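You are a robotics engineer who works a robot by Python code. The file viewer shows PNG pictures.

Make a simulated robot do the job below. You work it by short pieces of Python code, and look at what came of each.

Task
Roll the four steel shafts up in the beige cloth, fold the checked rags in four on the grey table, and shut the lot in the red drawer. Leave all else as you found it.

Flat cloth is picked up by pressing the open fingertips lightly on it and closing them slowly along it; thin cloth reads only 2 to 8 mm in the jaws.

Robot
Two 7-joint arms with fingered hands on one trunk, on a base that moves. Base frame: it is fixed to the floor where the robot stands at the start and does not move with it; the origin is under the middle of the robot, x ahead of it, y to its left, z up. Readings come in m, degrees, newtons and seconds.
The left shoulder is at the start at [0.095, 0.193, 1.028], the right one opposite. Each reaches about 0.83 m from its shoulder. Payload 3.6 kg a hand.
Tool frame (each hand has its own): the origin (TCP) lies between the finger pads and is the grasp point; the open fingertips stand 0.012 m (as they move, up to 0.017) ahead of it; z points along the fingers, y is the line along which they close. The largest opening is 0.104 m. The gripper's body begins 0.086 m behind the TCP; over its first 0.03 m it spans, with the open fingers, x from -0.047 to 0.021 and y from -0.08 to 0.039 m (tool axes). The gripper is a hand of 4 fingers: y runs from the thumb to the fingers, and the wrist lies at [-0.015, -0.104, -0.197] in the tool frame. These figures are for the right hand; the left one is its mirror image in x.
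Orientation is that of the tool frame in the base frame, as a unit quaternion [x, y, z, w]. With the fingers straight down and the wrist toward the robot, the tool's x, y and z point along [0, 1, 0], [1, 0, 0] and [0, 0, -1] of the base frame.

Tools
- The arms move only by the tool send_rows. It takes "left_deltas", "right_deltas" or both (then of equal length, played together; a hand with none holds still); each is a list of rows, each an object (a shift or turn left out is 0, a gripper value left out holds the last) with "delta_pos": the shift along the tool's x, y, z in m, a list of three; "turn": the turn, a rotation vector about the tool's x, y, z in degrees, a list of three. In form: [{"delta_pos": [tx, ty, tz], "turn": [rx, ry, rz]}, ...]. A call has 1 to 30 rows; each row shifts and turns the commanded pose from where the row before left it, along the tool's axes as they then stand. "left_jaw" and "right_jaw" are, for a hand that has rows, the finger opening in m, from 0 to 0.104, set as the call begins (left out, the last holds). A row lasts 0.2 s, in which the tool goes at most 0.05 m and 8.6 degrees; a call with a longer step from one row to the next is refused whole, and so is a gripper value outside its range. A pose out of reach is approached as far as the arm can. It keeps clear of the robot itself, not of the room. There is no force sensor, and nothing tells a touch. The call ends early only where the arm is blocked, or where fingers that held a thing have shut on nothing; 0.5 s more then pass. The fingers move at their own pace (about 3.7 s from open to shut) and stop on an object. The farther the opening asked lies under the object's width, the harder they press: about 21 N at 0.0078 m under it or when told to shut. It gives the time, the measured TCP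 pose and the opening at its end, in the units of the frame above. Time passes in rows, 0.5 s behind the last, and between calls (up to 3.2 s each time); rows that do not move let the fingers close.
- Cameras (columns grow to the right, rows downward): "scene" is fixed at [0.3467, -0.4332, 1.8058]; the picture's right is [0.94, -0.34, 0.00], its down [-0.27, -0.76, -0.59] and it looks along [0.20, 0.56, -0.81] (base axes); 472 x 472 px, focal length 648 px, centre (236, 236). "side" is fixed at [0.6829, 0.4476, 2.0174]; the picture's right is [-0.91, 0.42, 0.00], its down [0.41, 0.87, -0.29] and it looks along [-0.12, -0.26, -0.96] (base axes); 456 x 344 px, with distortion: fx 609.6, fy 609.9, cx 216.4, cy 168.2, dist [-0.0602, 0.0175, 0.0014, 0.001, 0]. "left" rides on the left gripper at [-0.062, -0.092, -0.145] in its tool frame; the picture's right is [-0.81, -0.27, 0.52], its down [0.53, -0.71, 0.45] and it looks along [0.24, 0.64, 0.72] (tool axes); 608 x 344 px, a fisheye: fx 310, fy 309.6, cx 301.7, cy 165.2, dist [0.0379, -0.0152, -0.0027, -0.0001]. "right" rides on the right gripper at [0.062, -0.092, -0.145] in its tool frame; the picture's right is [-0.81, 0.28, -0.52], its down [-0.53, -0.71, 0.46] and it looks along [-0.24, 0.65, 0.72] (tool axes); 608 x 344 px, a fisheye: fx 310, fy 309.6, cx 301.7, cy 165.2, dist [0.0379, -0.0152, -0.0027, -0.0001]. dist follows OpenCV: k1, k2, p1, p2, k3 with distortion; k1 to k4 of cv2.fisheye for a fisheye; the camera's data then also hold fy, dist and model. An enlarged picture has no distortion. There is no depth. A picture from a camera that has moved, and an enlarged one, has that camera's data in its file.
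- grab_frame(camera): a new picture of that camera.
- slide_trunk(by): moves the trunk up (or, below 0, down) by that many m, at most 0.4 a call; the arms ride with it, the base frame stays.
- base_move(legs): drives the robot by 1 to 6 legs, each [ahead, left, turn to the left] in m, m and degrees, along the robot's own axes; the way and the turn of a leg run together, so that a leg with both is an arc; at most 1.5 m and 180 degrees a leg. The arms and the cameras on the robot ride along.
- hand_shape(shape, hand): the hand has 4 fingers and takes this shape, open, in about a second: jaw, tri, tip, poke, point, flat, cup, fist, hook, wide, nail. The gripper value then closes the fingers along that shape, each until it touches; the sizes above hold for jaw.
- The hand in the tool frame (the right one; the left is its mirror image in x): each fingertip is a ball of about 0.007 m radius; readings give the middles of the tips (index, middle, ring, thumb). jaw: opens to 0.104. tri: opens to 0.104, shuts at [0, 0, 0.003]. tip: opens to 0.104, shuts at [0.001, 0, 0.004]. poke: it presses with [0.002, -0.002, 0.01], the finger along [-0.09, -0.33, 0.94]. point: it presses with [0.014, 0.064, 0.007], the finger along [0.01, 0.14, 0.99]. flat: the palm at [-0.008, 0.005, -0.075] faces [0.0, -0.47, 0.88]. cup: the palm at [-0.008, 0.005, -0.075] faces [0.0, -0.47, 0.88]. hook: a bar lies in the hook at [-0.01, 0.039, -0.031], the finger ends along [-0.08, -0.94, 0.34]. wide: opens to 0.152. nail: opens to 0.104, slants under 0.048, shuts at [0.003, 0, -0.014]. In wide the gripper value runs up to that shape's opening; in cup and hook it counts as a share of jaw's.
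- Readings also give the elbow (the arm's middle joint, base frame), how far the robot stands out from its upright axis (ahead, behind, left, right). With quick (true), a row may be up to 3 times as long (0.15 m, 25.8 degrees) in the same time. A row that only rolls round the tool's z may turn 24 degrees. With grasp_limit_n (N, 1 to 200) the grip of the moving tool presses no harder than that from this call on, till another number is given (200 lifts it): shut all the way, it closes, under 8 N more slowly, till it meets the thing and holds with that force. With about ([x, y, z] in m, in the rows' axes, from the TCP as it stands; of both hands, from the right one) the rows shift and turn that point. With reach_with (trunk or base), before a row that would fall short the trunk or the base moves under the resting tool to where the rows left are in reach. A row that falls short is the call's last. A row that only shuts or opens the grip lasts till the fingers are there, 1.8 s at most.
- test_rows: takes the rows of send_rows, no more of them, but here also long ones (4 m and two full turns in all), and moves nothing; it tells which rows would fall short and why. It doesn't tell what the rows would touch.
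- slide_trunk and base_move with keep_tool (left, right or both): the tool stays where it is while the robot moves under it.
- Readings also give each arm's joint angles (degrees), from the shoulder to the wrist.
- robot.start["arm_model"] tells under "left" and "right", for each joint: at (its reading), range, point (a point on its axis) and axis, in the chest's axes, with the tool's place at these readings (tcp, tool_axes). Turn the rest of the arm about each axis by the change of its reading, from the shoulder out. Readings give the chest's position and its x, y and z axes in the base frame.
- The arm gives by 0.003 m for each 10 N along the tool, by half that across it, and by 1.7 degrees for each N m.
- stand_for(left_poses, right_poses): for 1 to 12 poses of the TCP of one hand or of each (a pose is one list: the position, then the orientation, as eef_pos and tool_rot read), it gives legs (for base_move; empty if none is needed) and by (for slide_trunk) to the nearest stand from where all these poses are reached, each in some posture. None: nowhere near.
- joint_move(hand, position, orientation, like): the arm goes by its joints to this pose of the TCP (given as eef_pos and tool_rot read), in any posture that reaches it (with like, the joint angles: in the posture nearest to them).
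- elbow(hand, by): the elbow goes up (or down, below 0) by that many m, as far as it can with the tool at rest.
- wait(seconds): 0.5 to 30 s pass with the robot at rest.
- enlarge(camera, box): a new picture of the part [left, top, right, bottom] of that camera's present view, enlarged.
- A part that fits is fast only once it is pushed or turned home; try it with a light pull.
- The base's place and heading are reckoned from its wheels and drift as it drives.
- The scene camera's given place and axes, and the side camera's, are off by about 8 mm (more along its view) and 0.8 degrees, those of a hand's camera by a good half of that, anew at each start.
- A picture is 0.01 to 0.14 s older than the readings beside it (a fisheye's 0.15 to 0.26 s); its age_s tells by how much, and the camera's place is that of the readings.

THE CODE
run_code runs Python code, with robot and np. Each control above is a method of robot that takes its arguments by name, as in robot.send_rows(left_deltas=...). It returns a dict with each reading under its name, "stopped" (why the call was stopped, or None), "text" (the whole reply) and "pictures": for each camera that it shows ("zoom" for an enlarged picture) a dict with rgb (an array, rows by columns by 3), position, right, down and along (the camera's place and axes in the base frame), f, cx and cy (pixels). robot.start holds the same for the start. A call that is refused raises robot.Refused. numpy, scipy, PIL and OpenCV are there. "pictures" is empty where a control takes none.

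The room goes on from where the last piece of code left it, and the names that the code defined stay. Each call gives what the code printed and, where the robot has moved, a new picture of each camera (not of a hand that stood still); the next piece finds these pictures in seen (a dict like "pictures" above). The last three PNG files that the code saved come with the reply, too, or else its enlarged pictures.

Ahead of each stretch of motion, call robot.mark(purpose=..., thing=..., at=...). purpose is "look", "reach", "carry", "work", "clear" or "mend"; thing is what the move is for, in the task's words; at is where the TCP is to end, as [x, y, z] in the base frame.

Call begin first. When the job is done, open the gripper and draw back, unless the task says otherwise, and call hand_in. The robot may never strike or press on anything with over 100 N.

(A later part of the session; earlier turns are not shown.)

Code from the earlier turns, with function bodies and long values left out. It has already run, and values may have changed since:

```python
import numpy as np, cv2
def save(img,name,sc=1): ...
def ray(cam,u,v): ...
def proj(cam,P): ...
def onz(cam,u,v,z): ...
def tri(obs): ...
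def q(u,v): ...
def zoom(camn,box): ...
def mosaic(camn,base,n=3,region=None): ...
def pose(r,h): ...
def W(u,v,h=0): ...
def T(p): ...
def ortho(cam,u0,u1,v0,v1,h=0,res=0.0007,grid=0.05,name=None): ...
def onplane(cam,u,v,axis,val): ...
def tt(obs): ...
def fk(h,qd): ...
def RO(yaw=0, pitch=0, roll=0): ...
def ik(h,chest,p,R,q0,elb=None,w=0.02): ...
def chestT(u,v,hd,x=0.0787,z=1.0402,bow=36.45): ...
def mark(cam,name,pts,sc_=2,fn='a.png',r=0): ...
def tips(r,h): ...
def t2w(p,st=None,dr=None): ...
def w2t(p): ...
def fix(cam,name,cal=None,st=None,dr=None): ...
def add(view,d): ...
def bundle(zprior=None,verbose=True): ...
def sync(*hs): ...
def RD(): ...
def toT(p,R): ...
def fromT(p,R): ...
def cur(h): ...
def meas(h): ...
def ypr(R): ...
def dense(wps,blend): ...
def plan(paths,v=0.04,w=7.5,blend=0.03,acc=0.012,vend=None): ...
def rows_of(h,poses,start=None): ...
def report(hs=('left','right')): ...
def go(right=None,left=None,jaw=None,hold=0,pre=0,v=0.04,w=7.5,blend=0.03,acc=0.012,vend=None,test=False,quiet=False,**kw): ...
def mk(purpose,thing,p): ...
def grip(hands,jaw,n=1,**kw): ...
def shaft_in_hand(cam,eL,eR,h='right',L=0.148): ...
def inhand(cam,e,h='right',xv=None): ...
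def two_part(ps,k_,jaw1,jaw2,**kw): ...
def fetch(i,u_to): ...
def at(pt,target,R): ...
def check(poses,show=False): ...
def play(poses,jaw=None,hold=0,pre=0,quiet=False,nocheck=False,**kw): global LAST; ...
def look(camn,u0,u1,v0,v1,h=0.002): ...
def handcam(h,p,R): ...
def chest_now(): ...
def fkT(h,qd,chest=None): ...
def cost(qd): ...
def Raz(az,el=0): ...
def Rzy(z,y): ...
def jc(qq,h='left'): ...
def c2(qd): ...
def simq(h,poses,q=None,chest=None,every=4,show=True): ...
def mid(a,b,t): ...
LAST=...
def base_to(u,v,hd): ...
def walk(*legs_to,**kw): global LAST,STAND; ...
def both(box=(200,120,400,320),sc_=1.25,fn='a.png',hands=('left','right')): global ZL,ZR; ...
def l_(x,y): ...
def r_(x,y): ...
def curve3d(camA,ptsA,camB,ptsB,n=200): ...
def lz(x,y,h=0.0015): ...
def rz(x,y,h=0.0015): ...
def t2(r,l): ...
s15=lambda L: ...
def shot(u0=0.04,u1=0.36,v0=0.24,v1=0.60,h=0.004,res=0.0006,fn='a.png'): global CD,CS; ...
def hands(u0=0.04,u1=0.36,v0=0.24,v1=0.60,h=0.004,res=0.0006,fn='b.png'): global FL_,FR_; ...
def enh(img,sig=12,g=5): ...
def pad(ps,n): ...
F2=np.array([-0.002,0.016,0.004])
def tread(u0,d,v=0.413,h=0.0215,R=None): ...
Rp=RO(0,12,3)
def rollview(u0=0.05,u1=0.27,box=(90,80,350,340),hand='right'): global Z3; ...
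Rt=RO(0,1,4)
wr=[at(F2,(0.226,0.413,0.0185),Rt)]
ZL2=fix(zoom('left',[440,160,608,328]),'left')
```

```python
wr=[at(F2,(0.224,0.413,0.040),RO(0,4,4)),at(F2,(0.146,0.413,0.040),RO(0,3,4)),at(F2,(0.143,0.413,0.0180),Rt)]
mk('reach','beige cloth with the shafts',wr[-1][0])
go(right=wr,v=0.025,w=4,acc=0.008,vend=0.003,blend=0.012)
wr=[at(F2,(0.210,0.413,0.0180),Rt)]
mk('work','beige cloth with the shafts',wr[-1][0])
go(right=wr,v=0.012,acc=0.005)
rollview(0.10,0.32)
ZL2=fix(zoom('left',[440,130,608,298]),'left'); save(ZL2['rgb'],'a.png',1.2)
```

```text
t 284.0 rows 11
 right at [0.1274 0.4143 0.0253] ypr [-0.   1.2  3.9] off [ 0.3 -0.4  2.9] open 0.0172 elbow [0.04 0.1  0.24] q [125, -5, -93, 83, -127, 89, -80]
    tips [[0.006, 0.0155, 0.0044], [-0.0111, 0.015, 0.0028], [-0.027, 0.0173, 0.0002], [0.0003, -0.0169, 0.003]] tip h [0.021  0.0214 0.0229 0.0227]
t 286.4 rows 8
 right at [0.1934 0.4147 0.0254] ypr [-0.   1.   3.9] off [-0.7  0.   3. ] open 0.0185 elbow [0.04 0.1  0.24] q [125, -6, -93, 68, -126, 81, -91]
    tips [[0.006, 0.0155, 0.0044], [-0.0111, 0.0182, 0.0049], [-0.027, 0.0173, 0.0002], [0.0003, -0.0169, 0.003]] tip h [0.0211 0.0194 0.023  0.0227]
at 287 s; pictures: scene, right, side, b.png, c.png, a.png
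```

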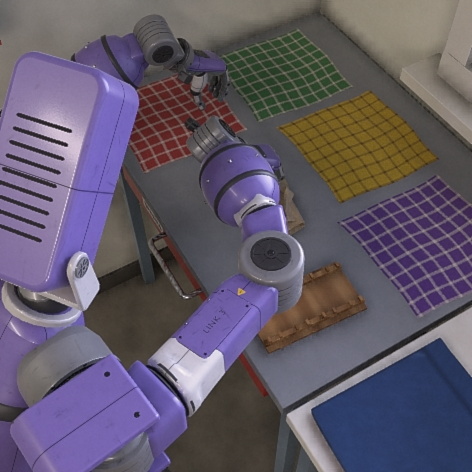

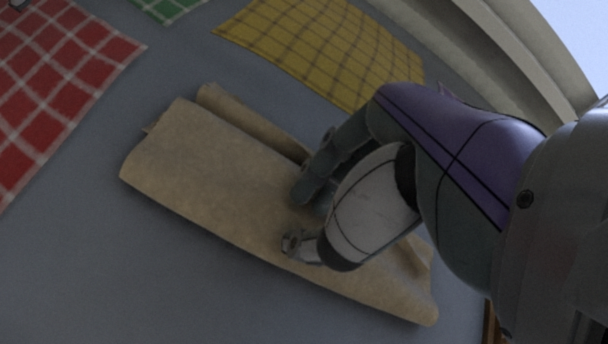

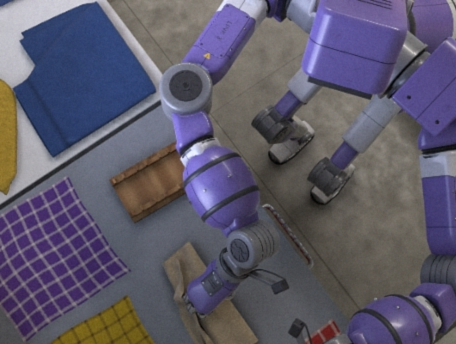

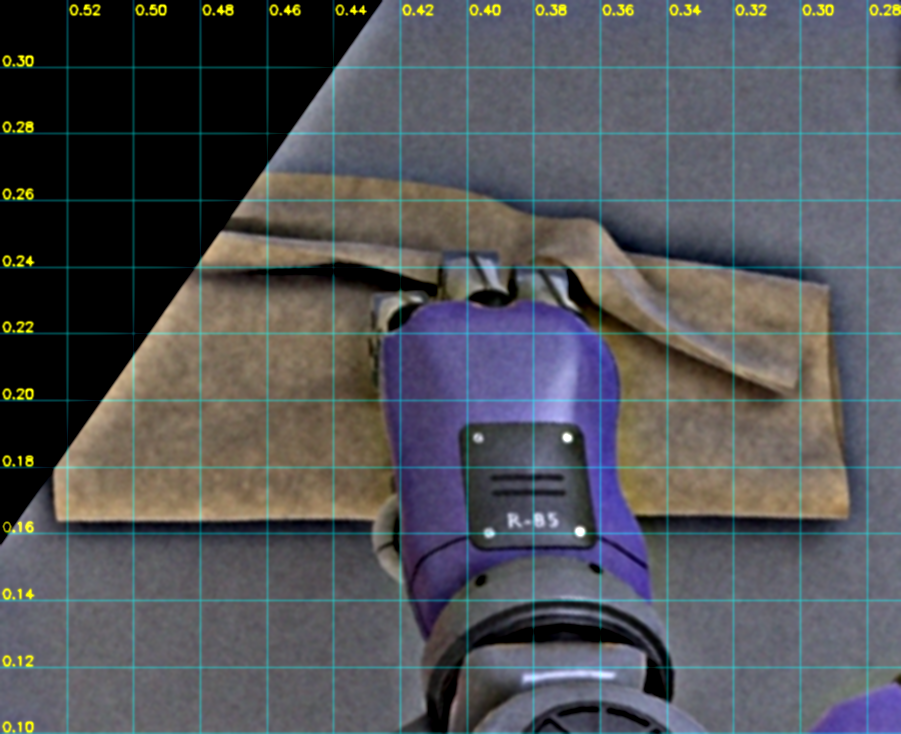

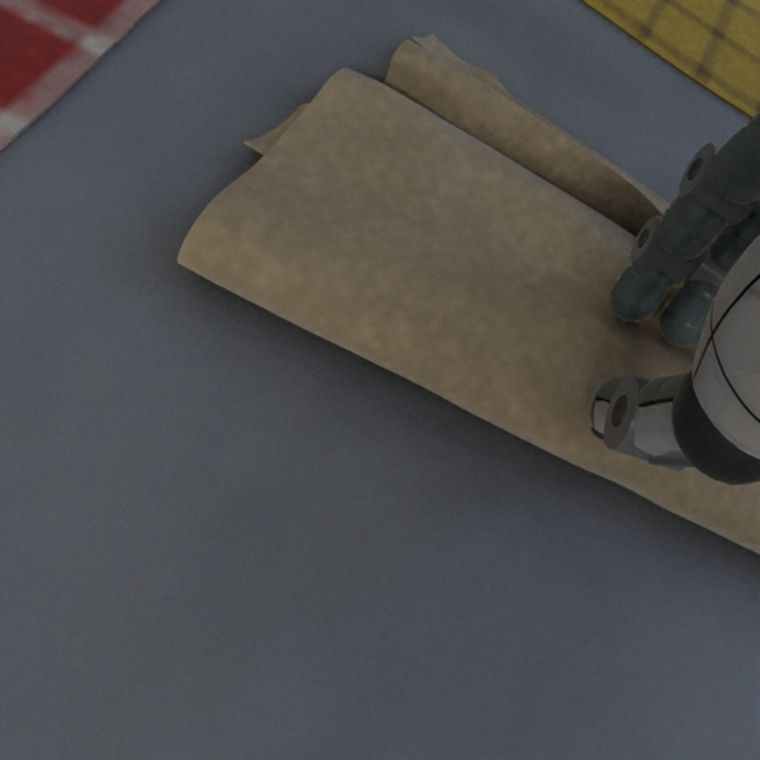

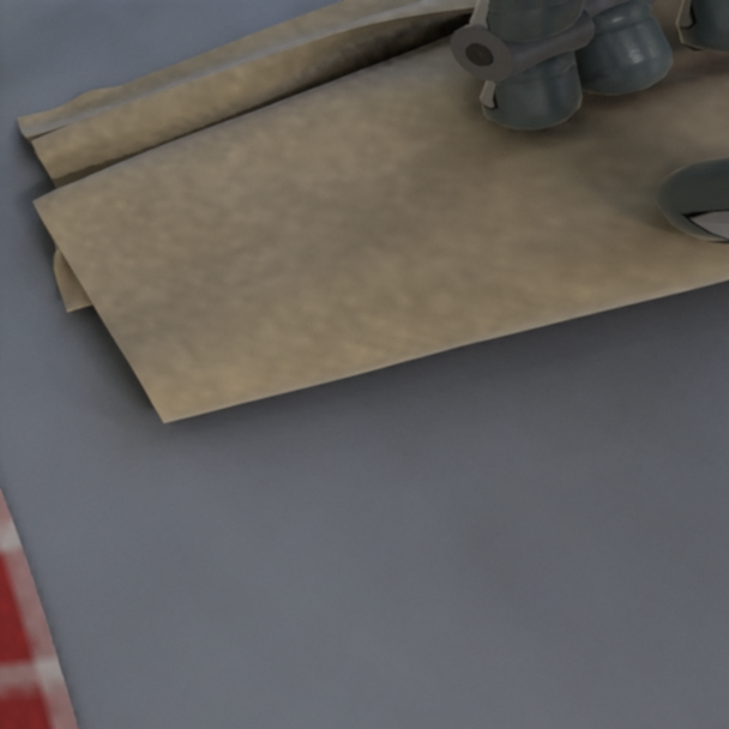

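```python
wr=[at(F2,(0.284,0.413,0.0185),Rt)]
mk('work','beige cloth with the shafts',wr[-1][0])
go(right=wr,v=0.012,acc=0.005)
rollview(0.14,0.36,box=(90,60,350,320))
ZL2=fix(zoom('left',[420,90,608,278]),'left'); save(ZL2['rgb'],'a.png',1.2)
```

```text
t 289.0 rows 9
 right at [0.267  0.4141 0.0239] ypr [-0.   1.1  4. ] off [-1.1 -0.7  1. ] open 0.019 elbow [0.02 0.14 0.24] q [124, -13, -92, 43, -123, 71, -107]
    tips [[0.006, 0.0155, 0.0044], [-0.0107, 0.0157, 0.004], [-0.027, 0.0173, 0.0002], [0.0003, -0.0169, 0.003]] tip h [0.0196 0.0189 0.0215 0.0213]
at 289 s; pictures: scene, right, side, b.png, c.png, a.png
```

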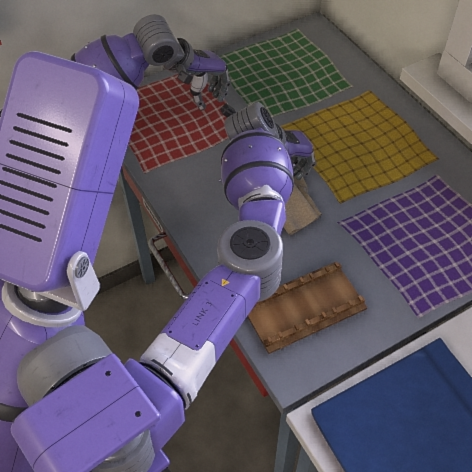

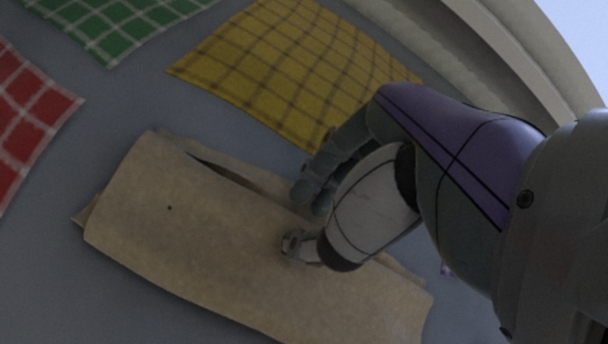

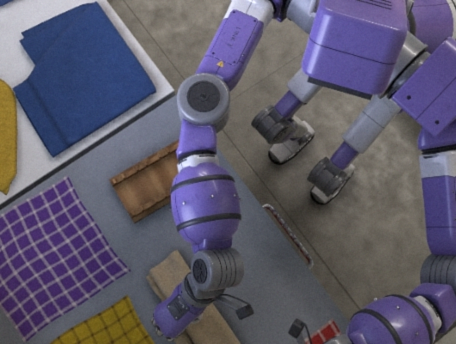

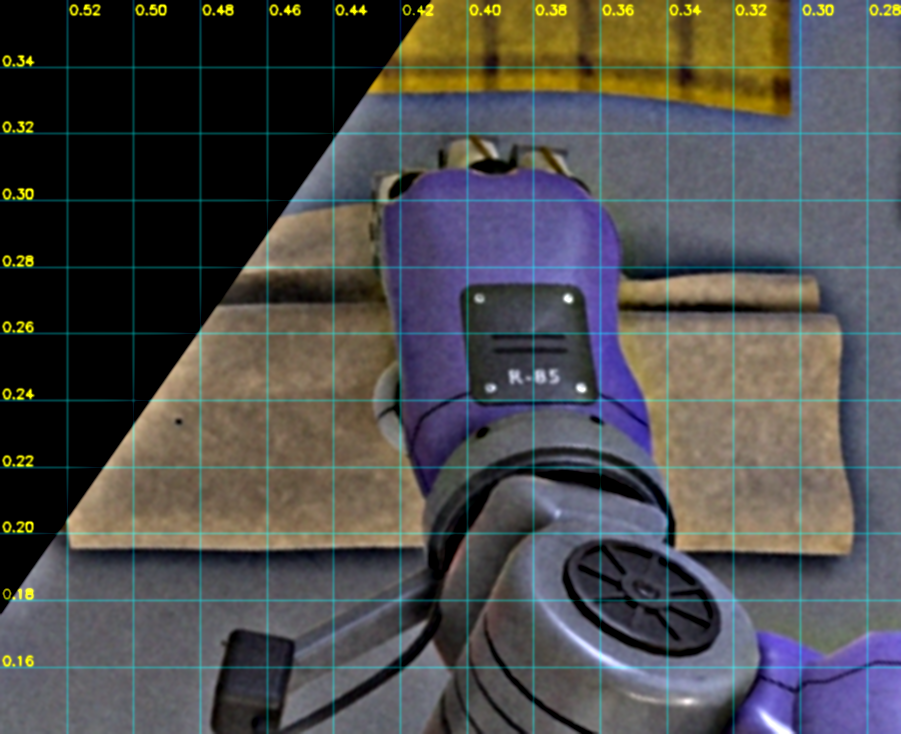

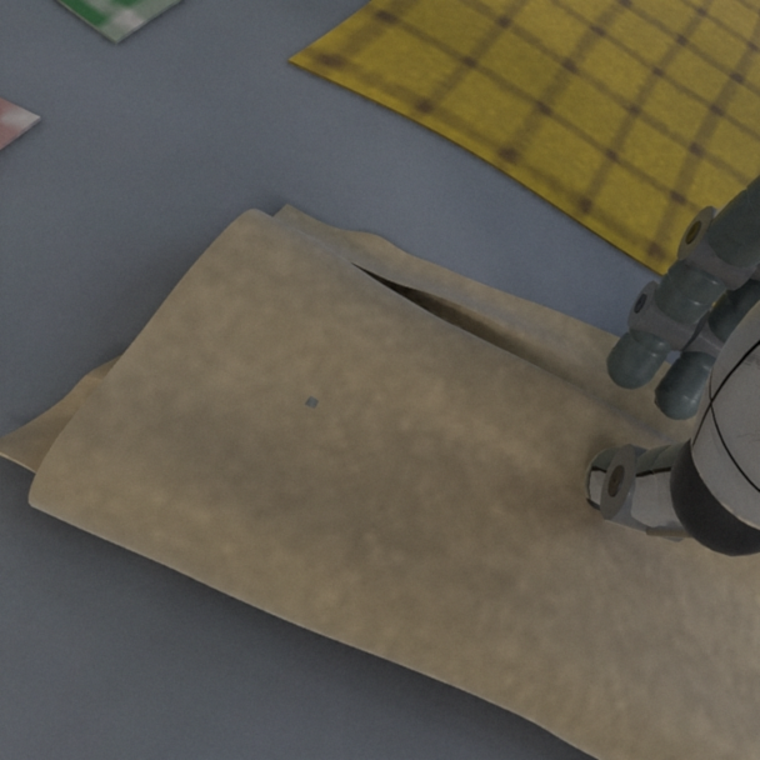

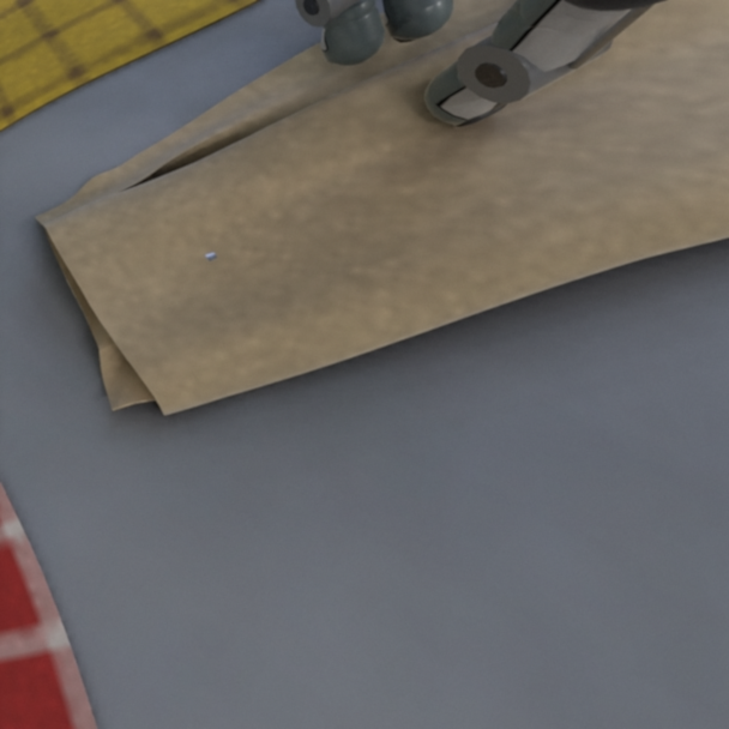

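```python
Z=zoom('scene',[265,160,345,240]); save(Z['rgb'],'a.png',1.6)
Z=zoom('side',[135,240,215,300]); save(Z['rgb'],'b.png',1.6)
print(LAST['text'][600:2200])
```

```text
right_joint angles: [124.3, -13.2, -92.0, 43.0, -123.1, 70.6, -107.0]
right_elbow: [0.533, 0.058, 1.016]
right joints allow a turn about the tool's z of: [10.0, -50.0]
trunk travel left (down, up): [-0.255, 0.281]
robot x, y, heading: [0.1331, 0.0202, 19.4]
stands out: [0.73, 0.29, 0.5, 0.26]
chest position: [0.2068, 0.0443, 1.0401]
chest axes: [[0.7606, 0.2615, -0.5941], [-0.3251, 0.9457, 0.0001], [0.5619, 0.1931, 0.8044]]
at 289 s; pictures: a.png, b.png
```

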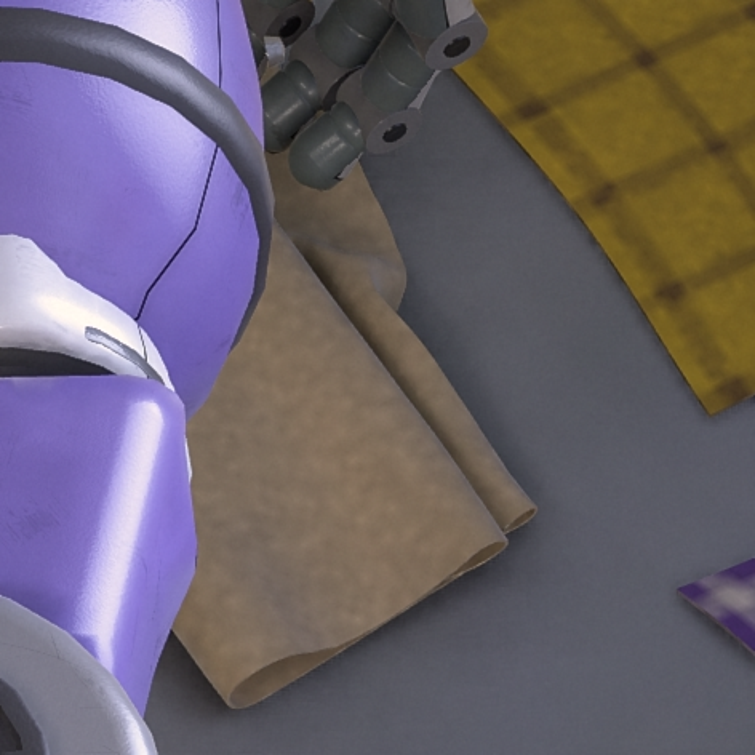

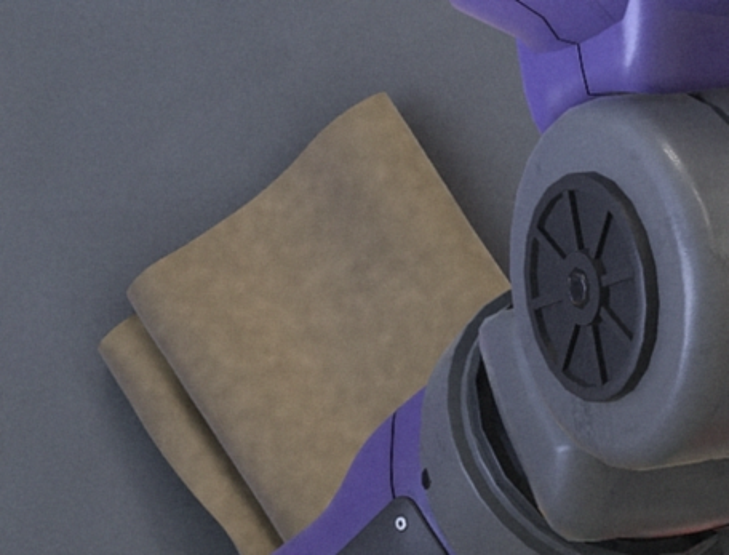

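```python
wr=[at(F2,(0.282,0.413,0.040),RO(0,3,4)),at(F2,(0.210,0.413,0.040),RO(0,3,4)),at(F2,(0.206,0.413,0.0195),Rt)]
mk('reach','beige cloth with the shafts',wr[-1][0])
go(right=wr,v=0.025,w=4,acc=0.008,vend=0.003,blend=0.012)
wr=[at(F2,(0.240,0.413,0.0200),Rt),at(F2,(0.298,0.413,0.0210),RO(2,-1,4))]
mk('work','beige cloth with the shafts',wr[-1][0])
go(right=wr,v=0.012,acc=0.005)
rollview(0.16,0.38,box=(90,60,350,320))
ZL2=fix(zoom('left',[400,60,608,268]),'left'); save(ZL2['rgb'],'a.png',1.2)
```

```text
t 291.7 rows 10
 right at [0.1893 0.4141 0.0256] ypr [-0.   1.2  3.9] off [-0.8 -0.6  1.7] open 0.0156 elbow [0.04 0.1  0.24] q [125, -6, -92, 70, -127, 82, -90]
    tips [[0.006, 0.0155, 0.0044], [-0.0115, 0.0148, 0.0041], [-0.027, 0.0173, 0.0002], [0.0006, -0.0176, 0.0042]] tip h [0.0213 0.0204 0.0232 0.0218]
t 294.6 rows 10
 right at [0.2809 0.414  0.0253] ypr [ 1.9 -0.8  4.1] off [-1.  -0.1  0.5] open 0.0177 elbow [0.02 0.14 0.23] q [124, -13, -91, 41, -124, 68, -110]
    tips [[0.006, 0.0155, 0.0044], [-0.0107, 0.0161, 0.0049], [-0.027, 0.0173, 0.0002], [0.0002, -0.0165, 0.004]] tip h [0.0216 0.0199 0.0234 0.0211]
at 295 s; pictures: scene, right, side, b.png, c.png, a.png
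```

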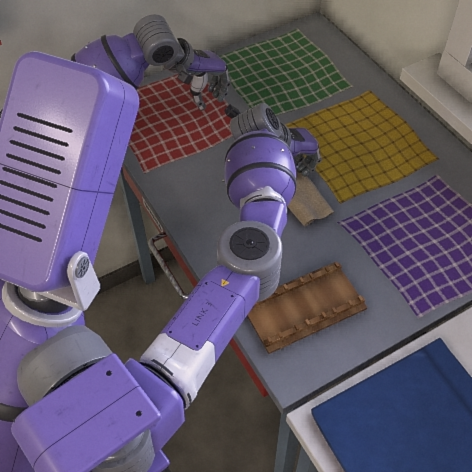

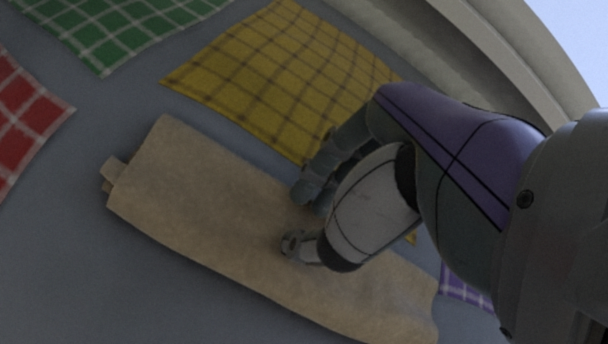

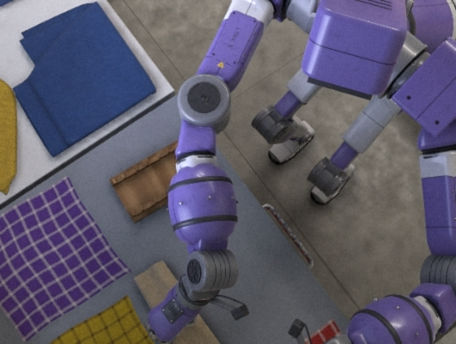

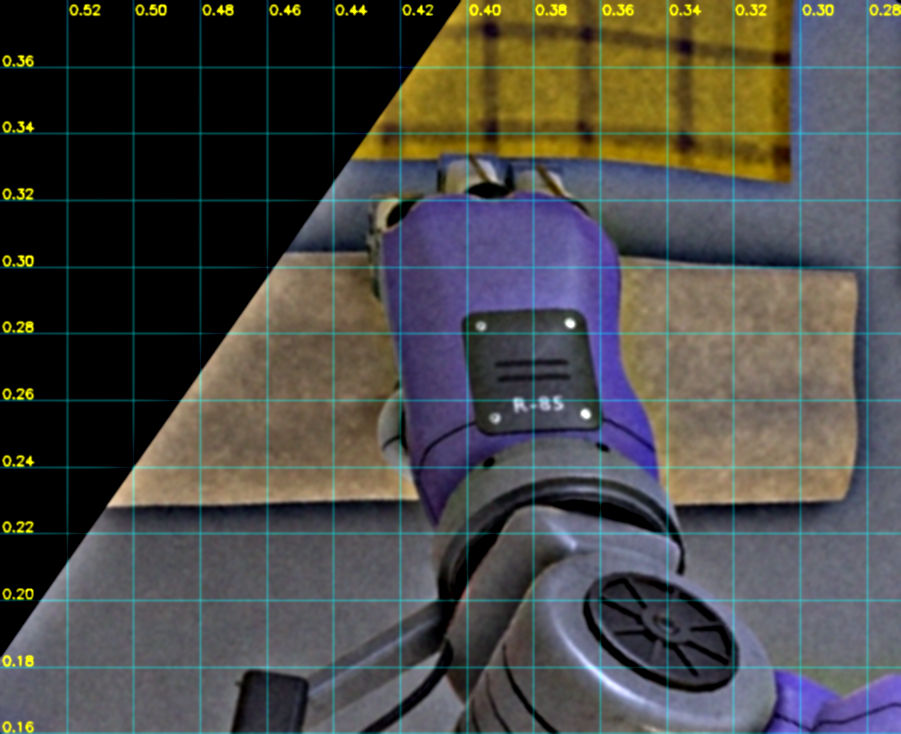

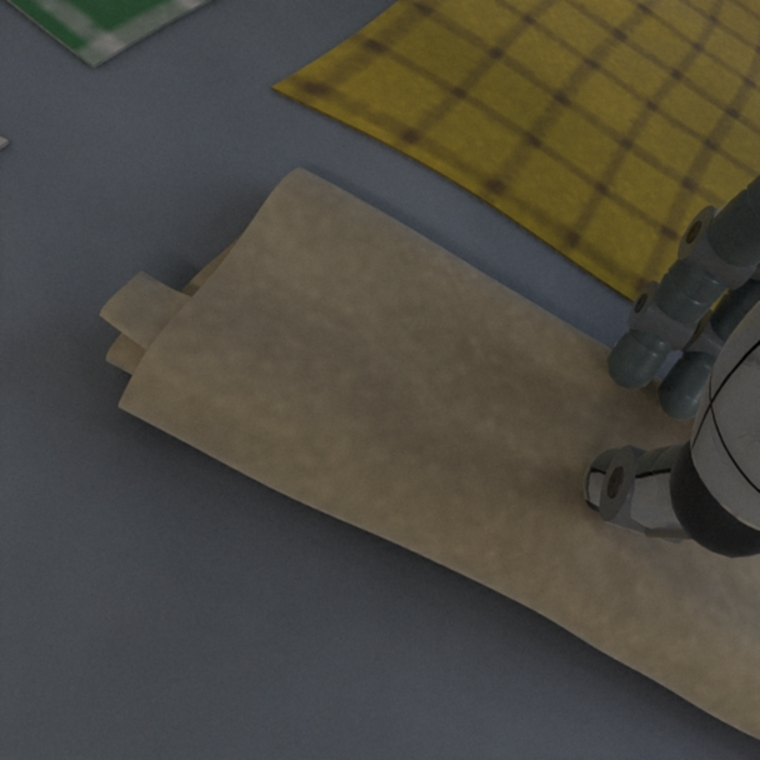

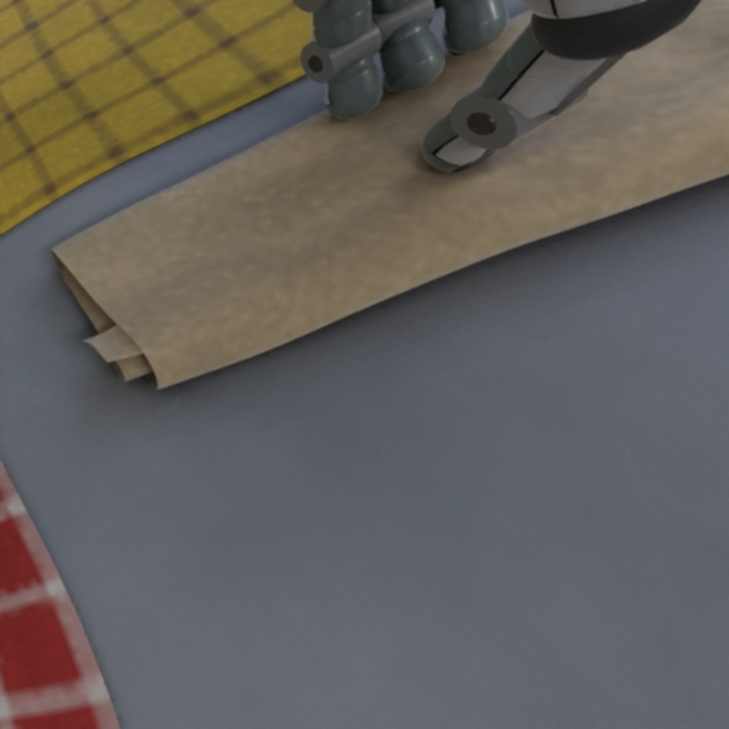

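```python
Z=fix(zoom('side',[200,20,456,230]),'side'); save(Z['rgb'],'a.png',2)
Z2=fix(zoom('scene',[0,180,330,472]),'scene'); save(Z2['rgb'],'b.png',1.7)
def pose7(p,R):
    pw,Rw=fromT(np.array(p,float),R); return list(map(float,pw))+list(map(float,Rw.as_quat()))
```

```text
at 295 s; pictures: a.png, b.png
```

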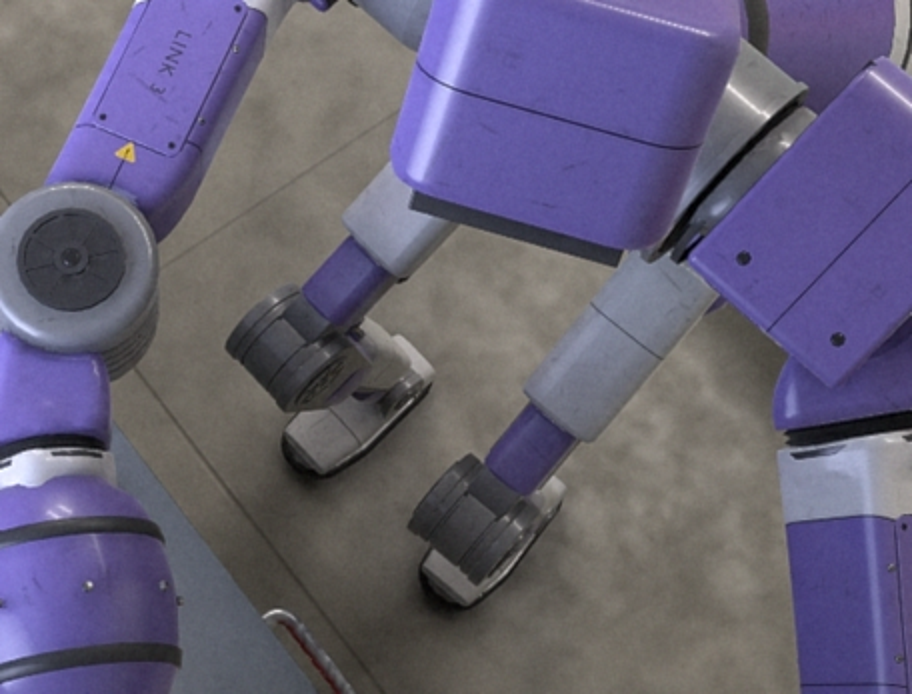

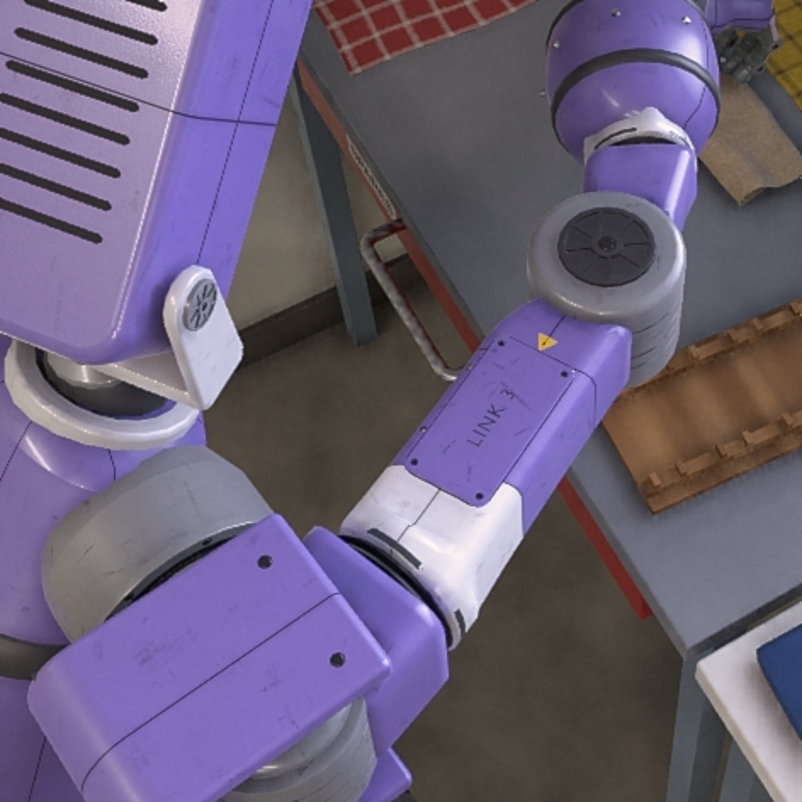

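```python
P1=np.array([0.14,0.598,0.0088])
wr=[((0.275,0.41,0.06),RO(2,0,3)),((0.22,0.27,0.10),RO(5,0,0)),((0.16,0.13,0.10),RO(5,0,0))]
wl=[((0.19,0.612,0.07),RO(6,0,0)),((0.145,0.60,0.04),RO(0,0,0)),(P1,RO(0,0,0))]
pr=plan({'right':wr},v=0.035)['right']; pl=plan({'left':wl},v=0.012,acc=0.006,vend=0.003,blend=0.02)['left']
n=max(len(pr),len(pl)); print(len(pr),len(pl))
drag=plan({'left':wl+[(P1+[-0.055,-0.03,0],RO()),(P1+[-0.055,-0.266,0],RO())]})['left']
o=simq('left',drag,every=3)
mk('reach','red checked rag',P1)
play({'right':pad(pr,n),'left':pad(pl,n)},jaw={'left':0.10,'right':0.055})
shot(-0.05,0.36,0.24,0.86,0.002,0.0009); both(box=(130,60,430,344),hands=('left',),fn='b.png')
```

```text
13 12
left 0 [100.  54. -43.  84.  59. -77.  19.] tcp [0.21 0.62 0.08] elbow [-0.17  0.64  0.18] wrist [0.1  0.62 0.27] err 0.0
left 3 [ 90.  67. -46.  99.  67. -66.  18.] tcp [0.15 0.6  0.03] elbow [-0.24  0.67  0.18] wrist [0.04 0.61 0.23] err 0.0
left 6 [ 82.  74. -47. 121.  59. -64.  37.] tcp [0.09 0.53 0.01] elbow [-0.28  0.68  0.19] wrist [-0.02  0.55  0.21] err 0.0
left 9 [ 89.  59. -56. 130.  47. -80.  54.] tcp [0.09 0.42 0.01] elbow [-0.21  0.65  0.15] wrist [-0.02  0.43  0.21] err 0.0
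left 12 [ 98.  46. -67. 131.  42. -90.  66.] tcp [0.09 0.34 0.01] elbow [-0.14  0.61  0.14] wrist [-0.02  0.35  0.21] err 0.0
left 13 [100.  45. -69. 131.  42. -90.  68.] tcp [0.09 0.33 0.01] elbow [-0.13  0.61  0.15] wrist [-0.02  0.35  0.21] err 0.0
t 297.6 rows 13
 right at [0.1595 0.1298 0.1013] ypr [ 5.  -0.3 -0. ] off [-0.5 -0.2  1.3] open 0.0525 elbow [ 0.   -0.18  0.28] q [133, 47, -87, 123, -119, 87, -100]
    tips [[0.0054, 0.0351, 0.0041], [-0.0112, 0.0342, 0.0035], [-0.0271, 0.035, -0.0002], [0.0, -0.0353, 0.0031]] tip h [0.0974 0.098  0.1017 0.098 ]
 left at [0.14   0.5981 0.0111] ypr [-0.  -0.6  0.2] off [0.  0.1 2.3] open 0.0972 elbow [-0.24  0.67  0.16] q [80, 66, -38, 101, 63, -65, 18]
    tips [[-0.0065, 0.0567, 0.0032], [0.0105, 0.0578, 0.0034], [0.0274, 0.0576, 0.0009], [-0.0001, -0.0581, 0.0014]] tip h [0.0085 0.0083 0.0109 0.0091]
at 298 s; pictures: scene, right, left, side, a.png, b.png
```

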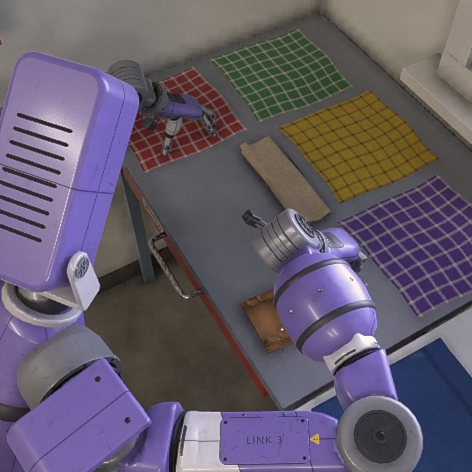

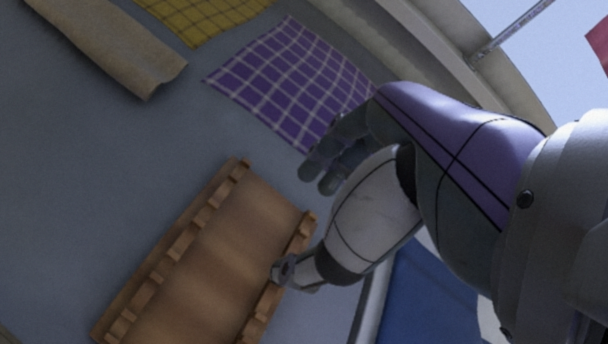

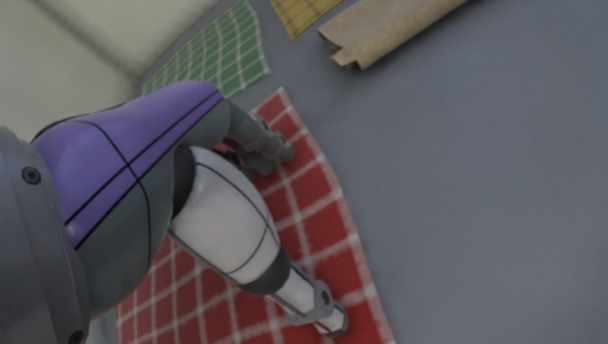

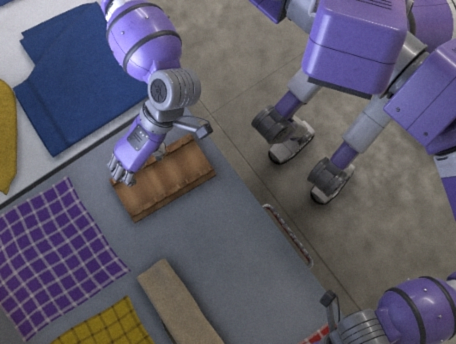

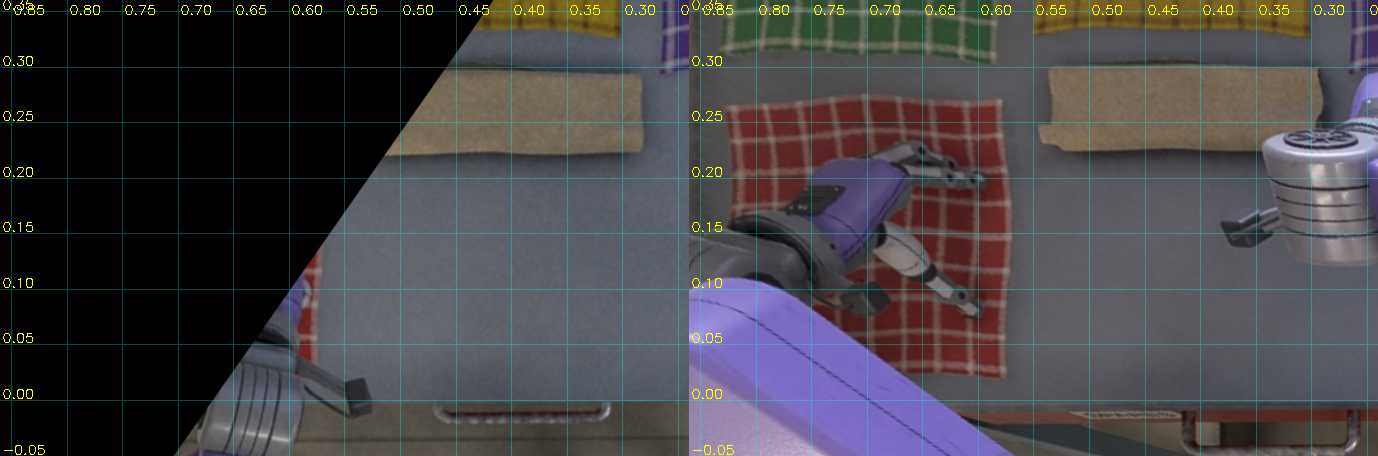

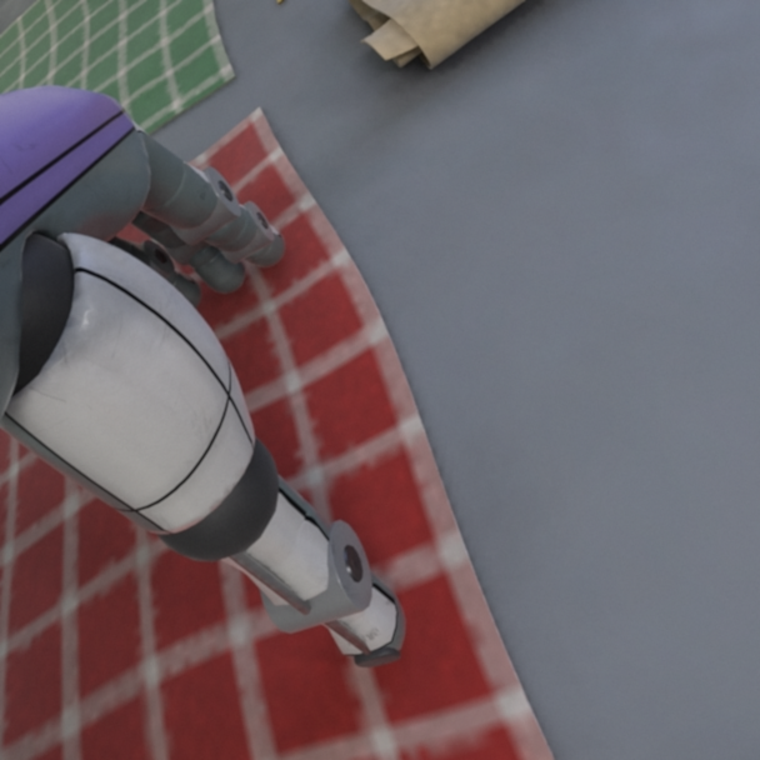

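```python
P2=P1+[-0.055,-0.266,0]
mk('carry','red checked rag',P2)
go(left=[(P1+[-0.055,-0.028,0],RO()),(P2,RO())],v=0.022,acc=0.006,blend=0.012)
shot(-0.08,0.32,0.24,0.70,0.002,0.0008); hands(-0.08,0.32,0.24,0.70,0.002,0.0008)
```

```text
t 301.5 rows 17
 left at [0.0845 0.3318 0.0112] ypr [-0.  -0.7  0.1] off [-0.5 -0.2  2.4] open 0.0962 elbow [-0.14  0.58  0.09] q [85, 39, -53, 131, 36, -98, 58]
    tips [[-0.0065, 0.0567, 0.0032], [0.0115, 0.0572, 0.0041], [0.0274, 0.0576, 0.0009], [-0.0009, -0.0557, 0.0017]] tip h [0.0086 0.0078 0.011  0.0089]
at 302 s; pictures: scene, left, side, a.png, b.png
```

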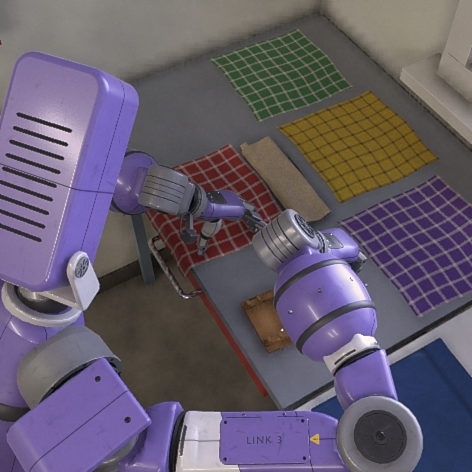

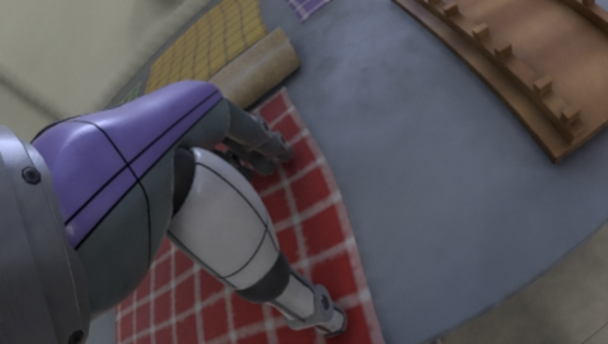

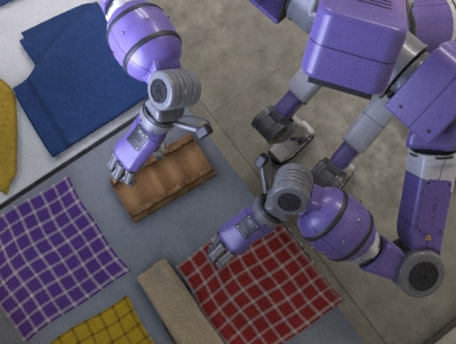

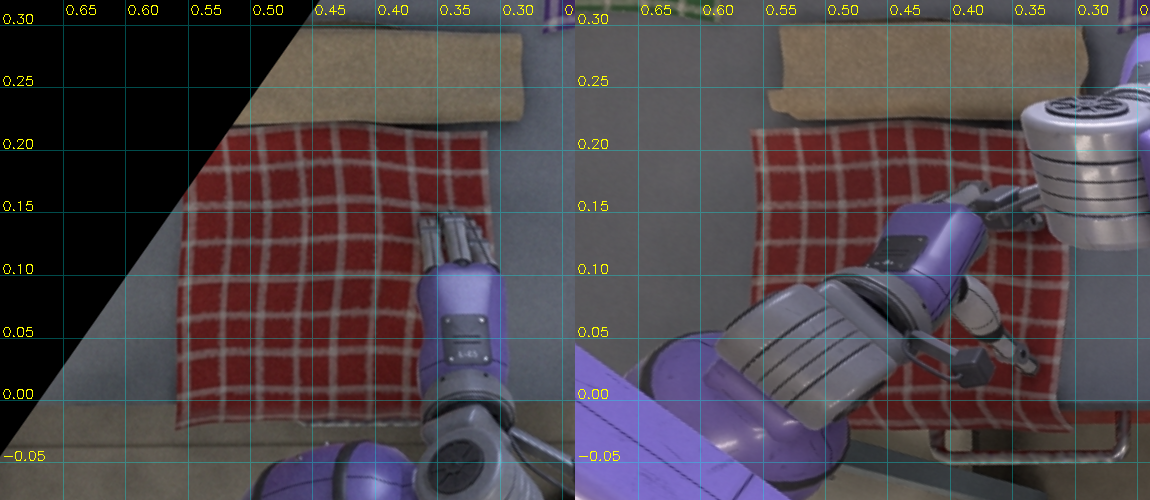

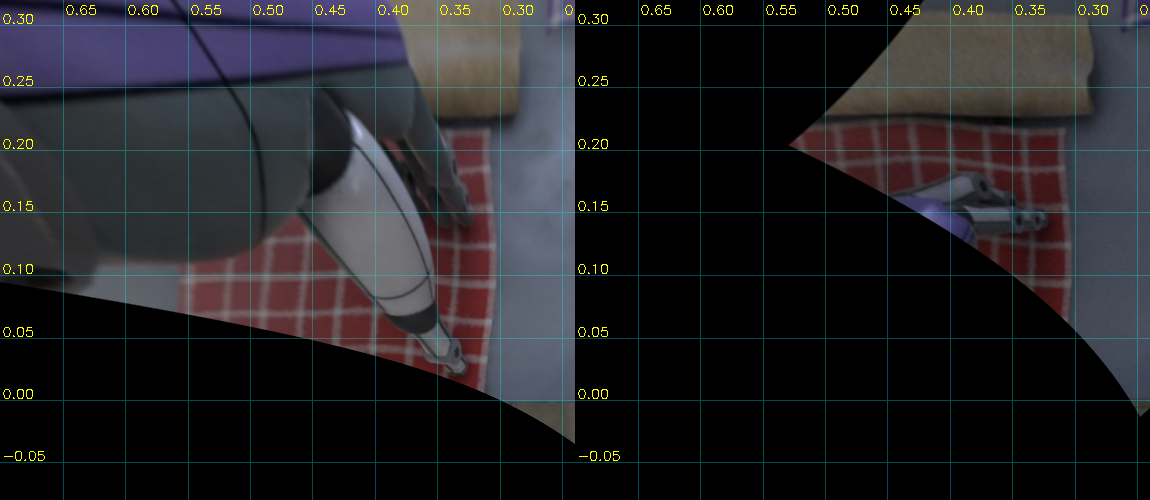

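```python
PR=np.array([0.090,0.340,0.0078]); PL=np.array([0.088,0.523,0.0078]); R_=RO(0.5,0,0)
up=lambda p,d:np.array(p,float)+[0,0,d]
mk('reach','red checked rag',PL)
go(left=[((0.085,0.336,0.04),RO()),((0.087,0.43,0.055),R_),(up(PL,0.028),R_),(PL,R_)],
   right=[((0.15,0.14,0.095),RO(4,0,0)),((0.11,0.24,0.075),RO(2,0,0)),(up(PR,0.028),R_),(PR,R_)],jaw=0.055,v=0.03,acc=0.008,vend=0.0025,blend=0.02)
grip(['right','left'],0.0,n=2,grasp_limit_n=20)
both()
```

```text
t 305.6 rows 17
 right at [0.0893 0.3393 0.0113] ypr [ 0.9 -0.1 -0.2] off [-0.7 -0.7  3.5] open 0.0549 elbow [0.05 0.04 0.23] q [124, 5, -95, 104, -129, 97, -73]
    tips [[0.0054, 0.0351, 0.0041], [-0.0112, 0.0342, 0.0035], [-0.0271, 0.035, -0.0002], [-0.0002, -0.0358, 0.0036]] tip h [0.0073 0.0079 0.0117 0.0076]
 left at [0.0879 0.5227 0.012 ] ypr [ 0.3 -0.4  0.2] off [-0.1 -0.3  4.2] open 0.0549 elbow [-0.27  0.67  0.16] q [73, 69, -35, 121, 56, -70, 35]
    tips [[-0.0062, 0.0332, 0.004], [0.0116, 0.0341, 0.0031], [0.027, 0.0365, 0.0006], [-0.0006, -0.0351, 0.0032]] tip h [0.0082 0.0092 0.0118 0.0085]
t 309.1 rows 2
 right at [0.0888 0.3396 0.0119] ypr [ 0.9 -0.1 -0.1] off [-1.2 -0.4  4.1] open 0.0 elbow [0.05 0.04 0.23] q [124, 5, -95, 105, -128, 97, -73]
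    tips [[0.0066, 0.0026, 0.0039], [-0.0102, 0.0022, 0.0041], [-0.028, -0.0002, 0.0002], [0.0003, -0.0106, 0.0037]] tip h [0.008  0.0078 0.0117 0.0082]
 left at [0.0874 0.5225 0.0126] ypr [ 0.3 -0.4  0.2] off [-0.6 -0.5  4.8] open 0.0 elbow [-0.27  0.67  0.16] q [73, 69, -35, 121, 56, -70, 35]
    tips [[-0.0063, 0.004, 0.0041], [0.0119, -0.001, 0.0043], [0.0267, -0.0007, 0.0009], [-0.0006, -0.0085, 0.0049]] tip h [0.0085 0.0083 0.0118 0.0076]
at 309 s; pictures: scene, right, left, side, a.png
```

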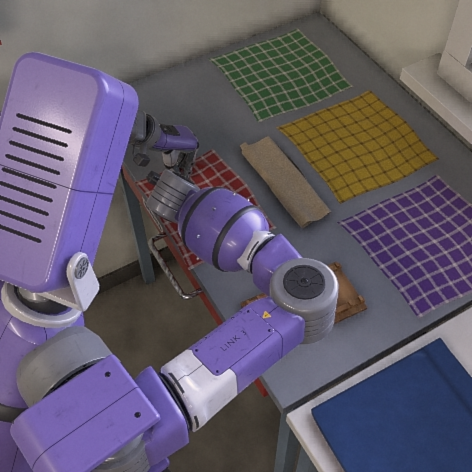

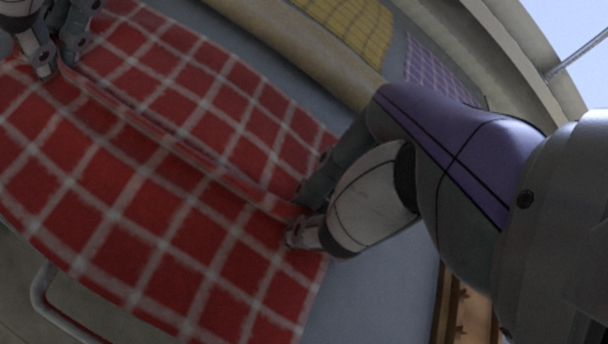

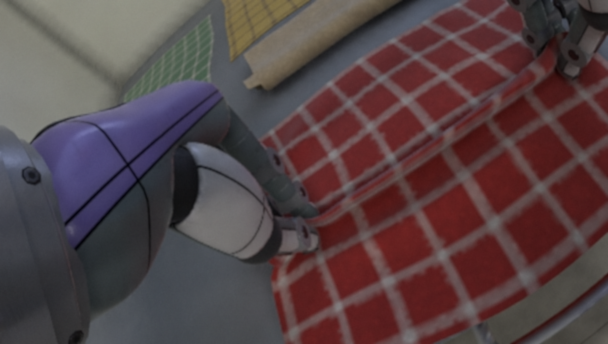

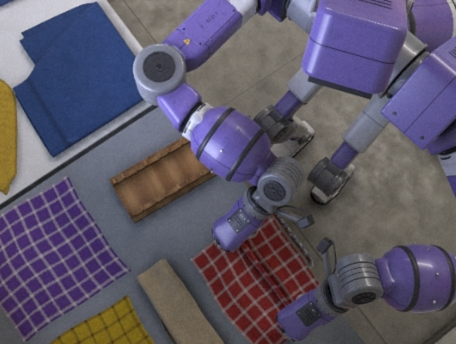

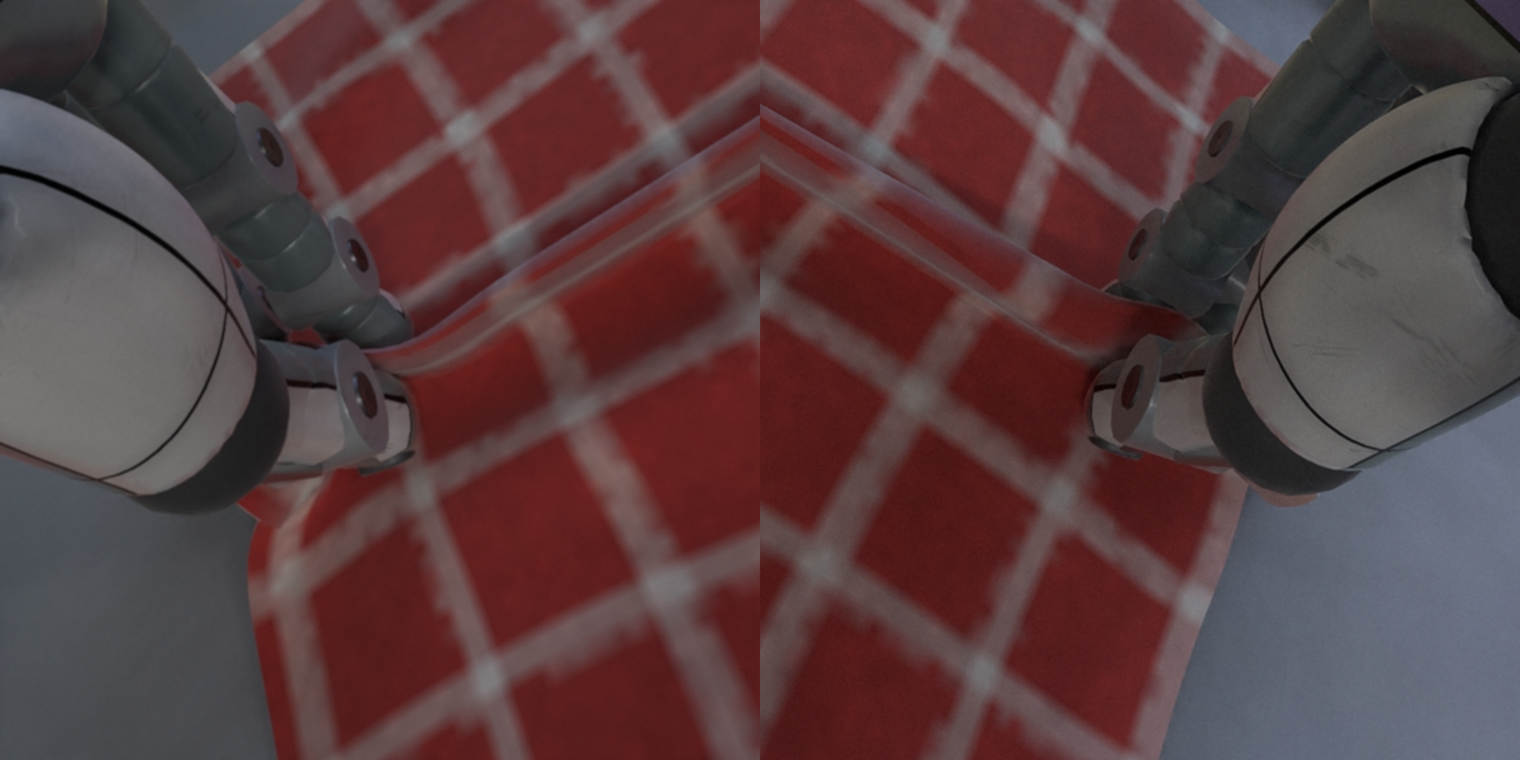

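```python
TR=np.array([0.185,0.339,0.125]); TL=np.array([0.185,0.524,0.125])
mk('work','red checked rag',TL)
go(left=[(up(PL,0.05),R_),((0.12,0.524,0.112),R_),(TL,R_)],right=[(up(PR,0.05),R_),((0.12,0.339,0.112),R_),(TR,R_)],v=0.022,acc=0.006,blend=0.03)
Z=fix(zoom('scene',[130,110,330,290]),'scene'); save(Z['rgb'],'b.png',1.6); both(box=(60,20,400,344))
```

```text
t 311.9 rows 12
 right at [0.1842 0.3388 0.1257] ypr [ 0.9 -0.1 -0.3] off [-0.8 -0.2  0.7] open 0.0 elbow [0.05 0.04 0.29] q [135, 6, -86, 86, -119, 93, -94]
    tips [[0.0066, 0.0026, 0.0039], [-0.0102, 0.0022, 0.0041], [-0.028, -0.0002, 0.0002], [0.0003, -0.0106, 0.0037]] tip h [0.1218 0.1217 0.1257 0.122 ]
 left at [0.184  0.5237 0.1253] ypr [ 0.3 -0.2 -0. ] off [-1.  -0.3  0.3] open 0.0 elbow [-0.15  0.63  0.17] q [101, 50, -38, 98, 59, -89, 23]
    tips [[-0.0063, 0.004, 0.0041], [0.0119, -0.001, 0.0043], [0.0267, -0.0007, 0.0009], [-0.0006, -0.0085, 0.0049]] tip h [0.1212 0.121  0.1244 0.1204]
at 313 s; pictures: scene, right, left, side, b.png, a.png
```

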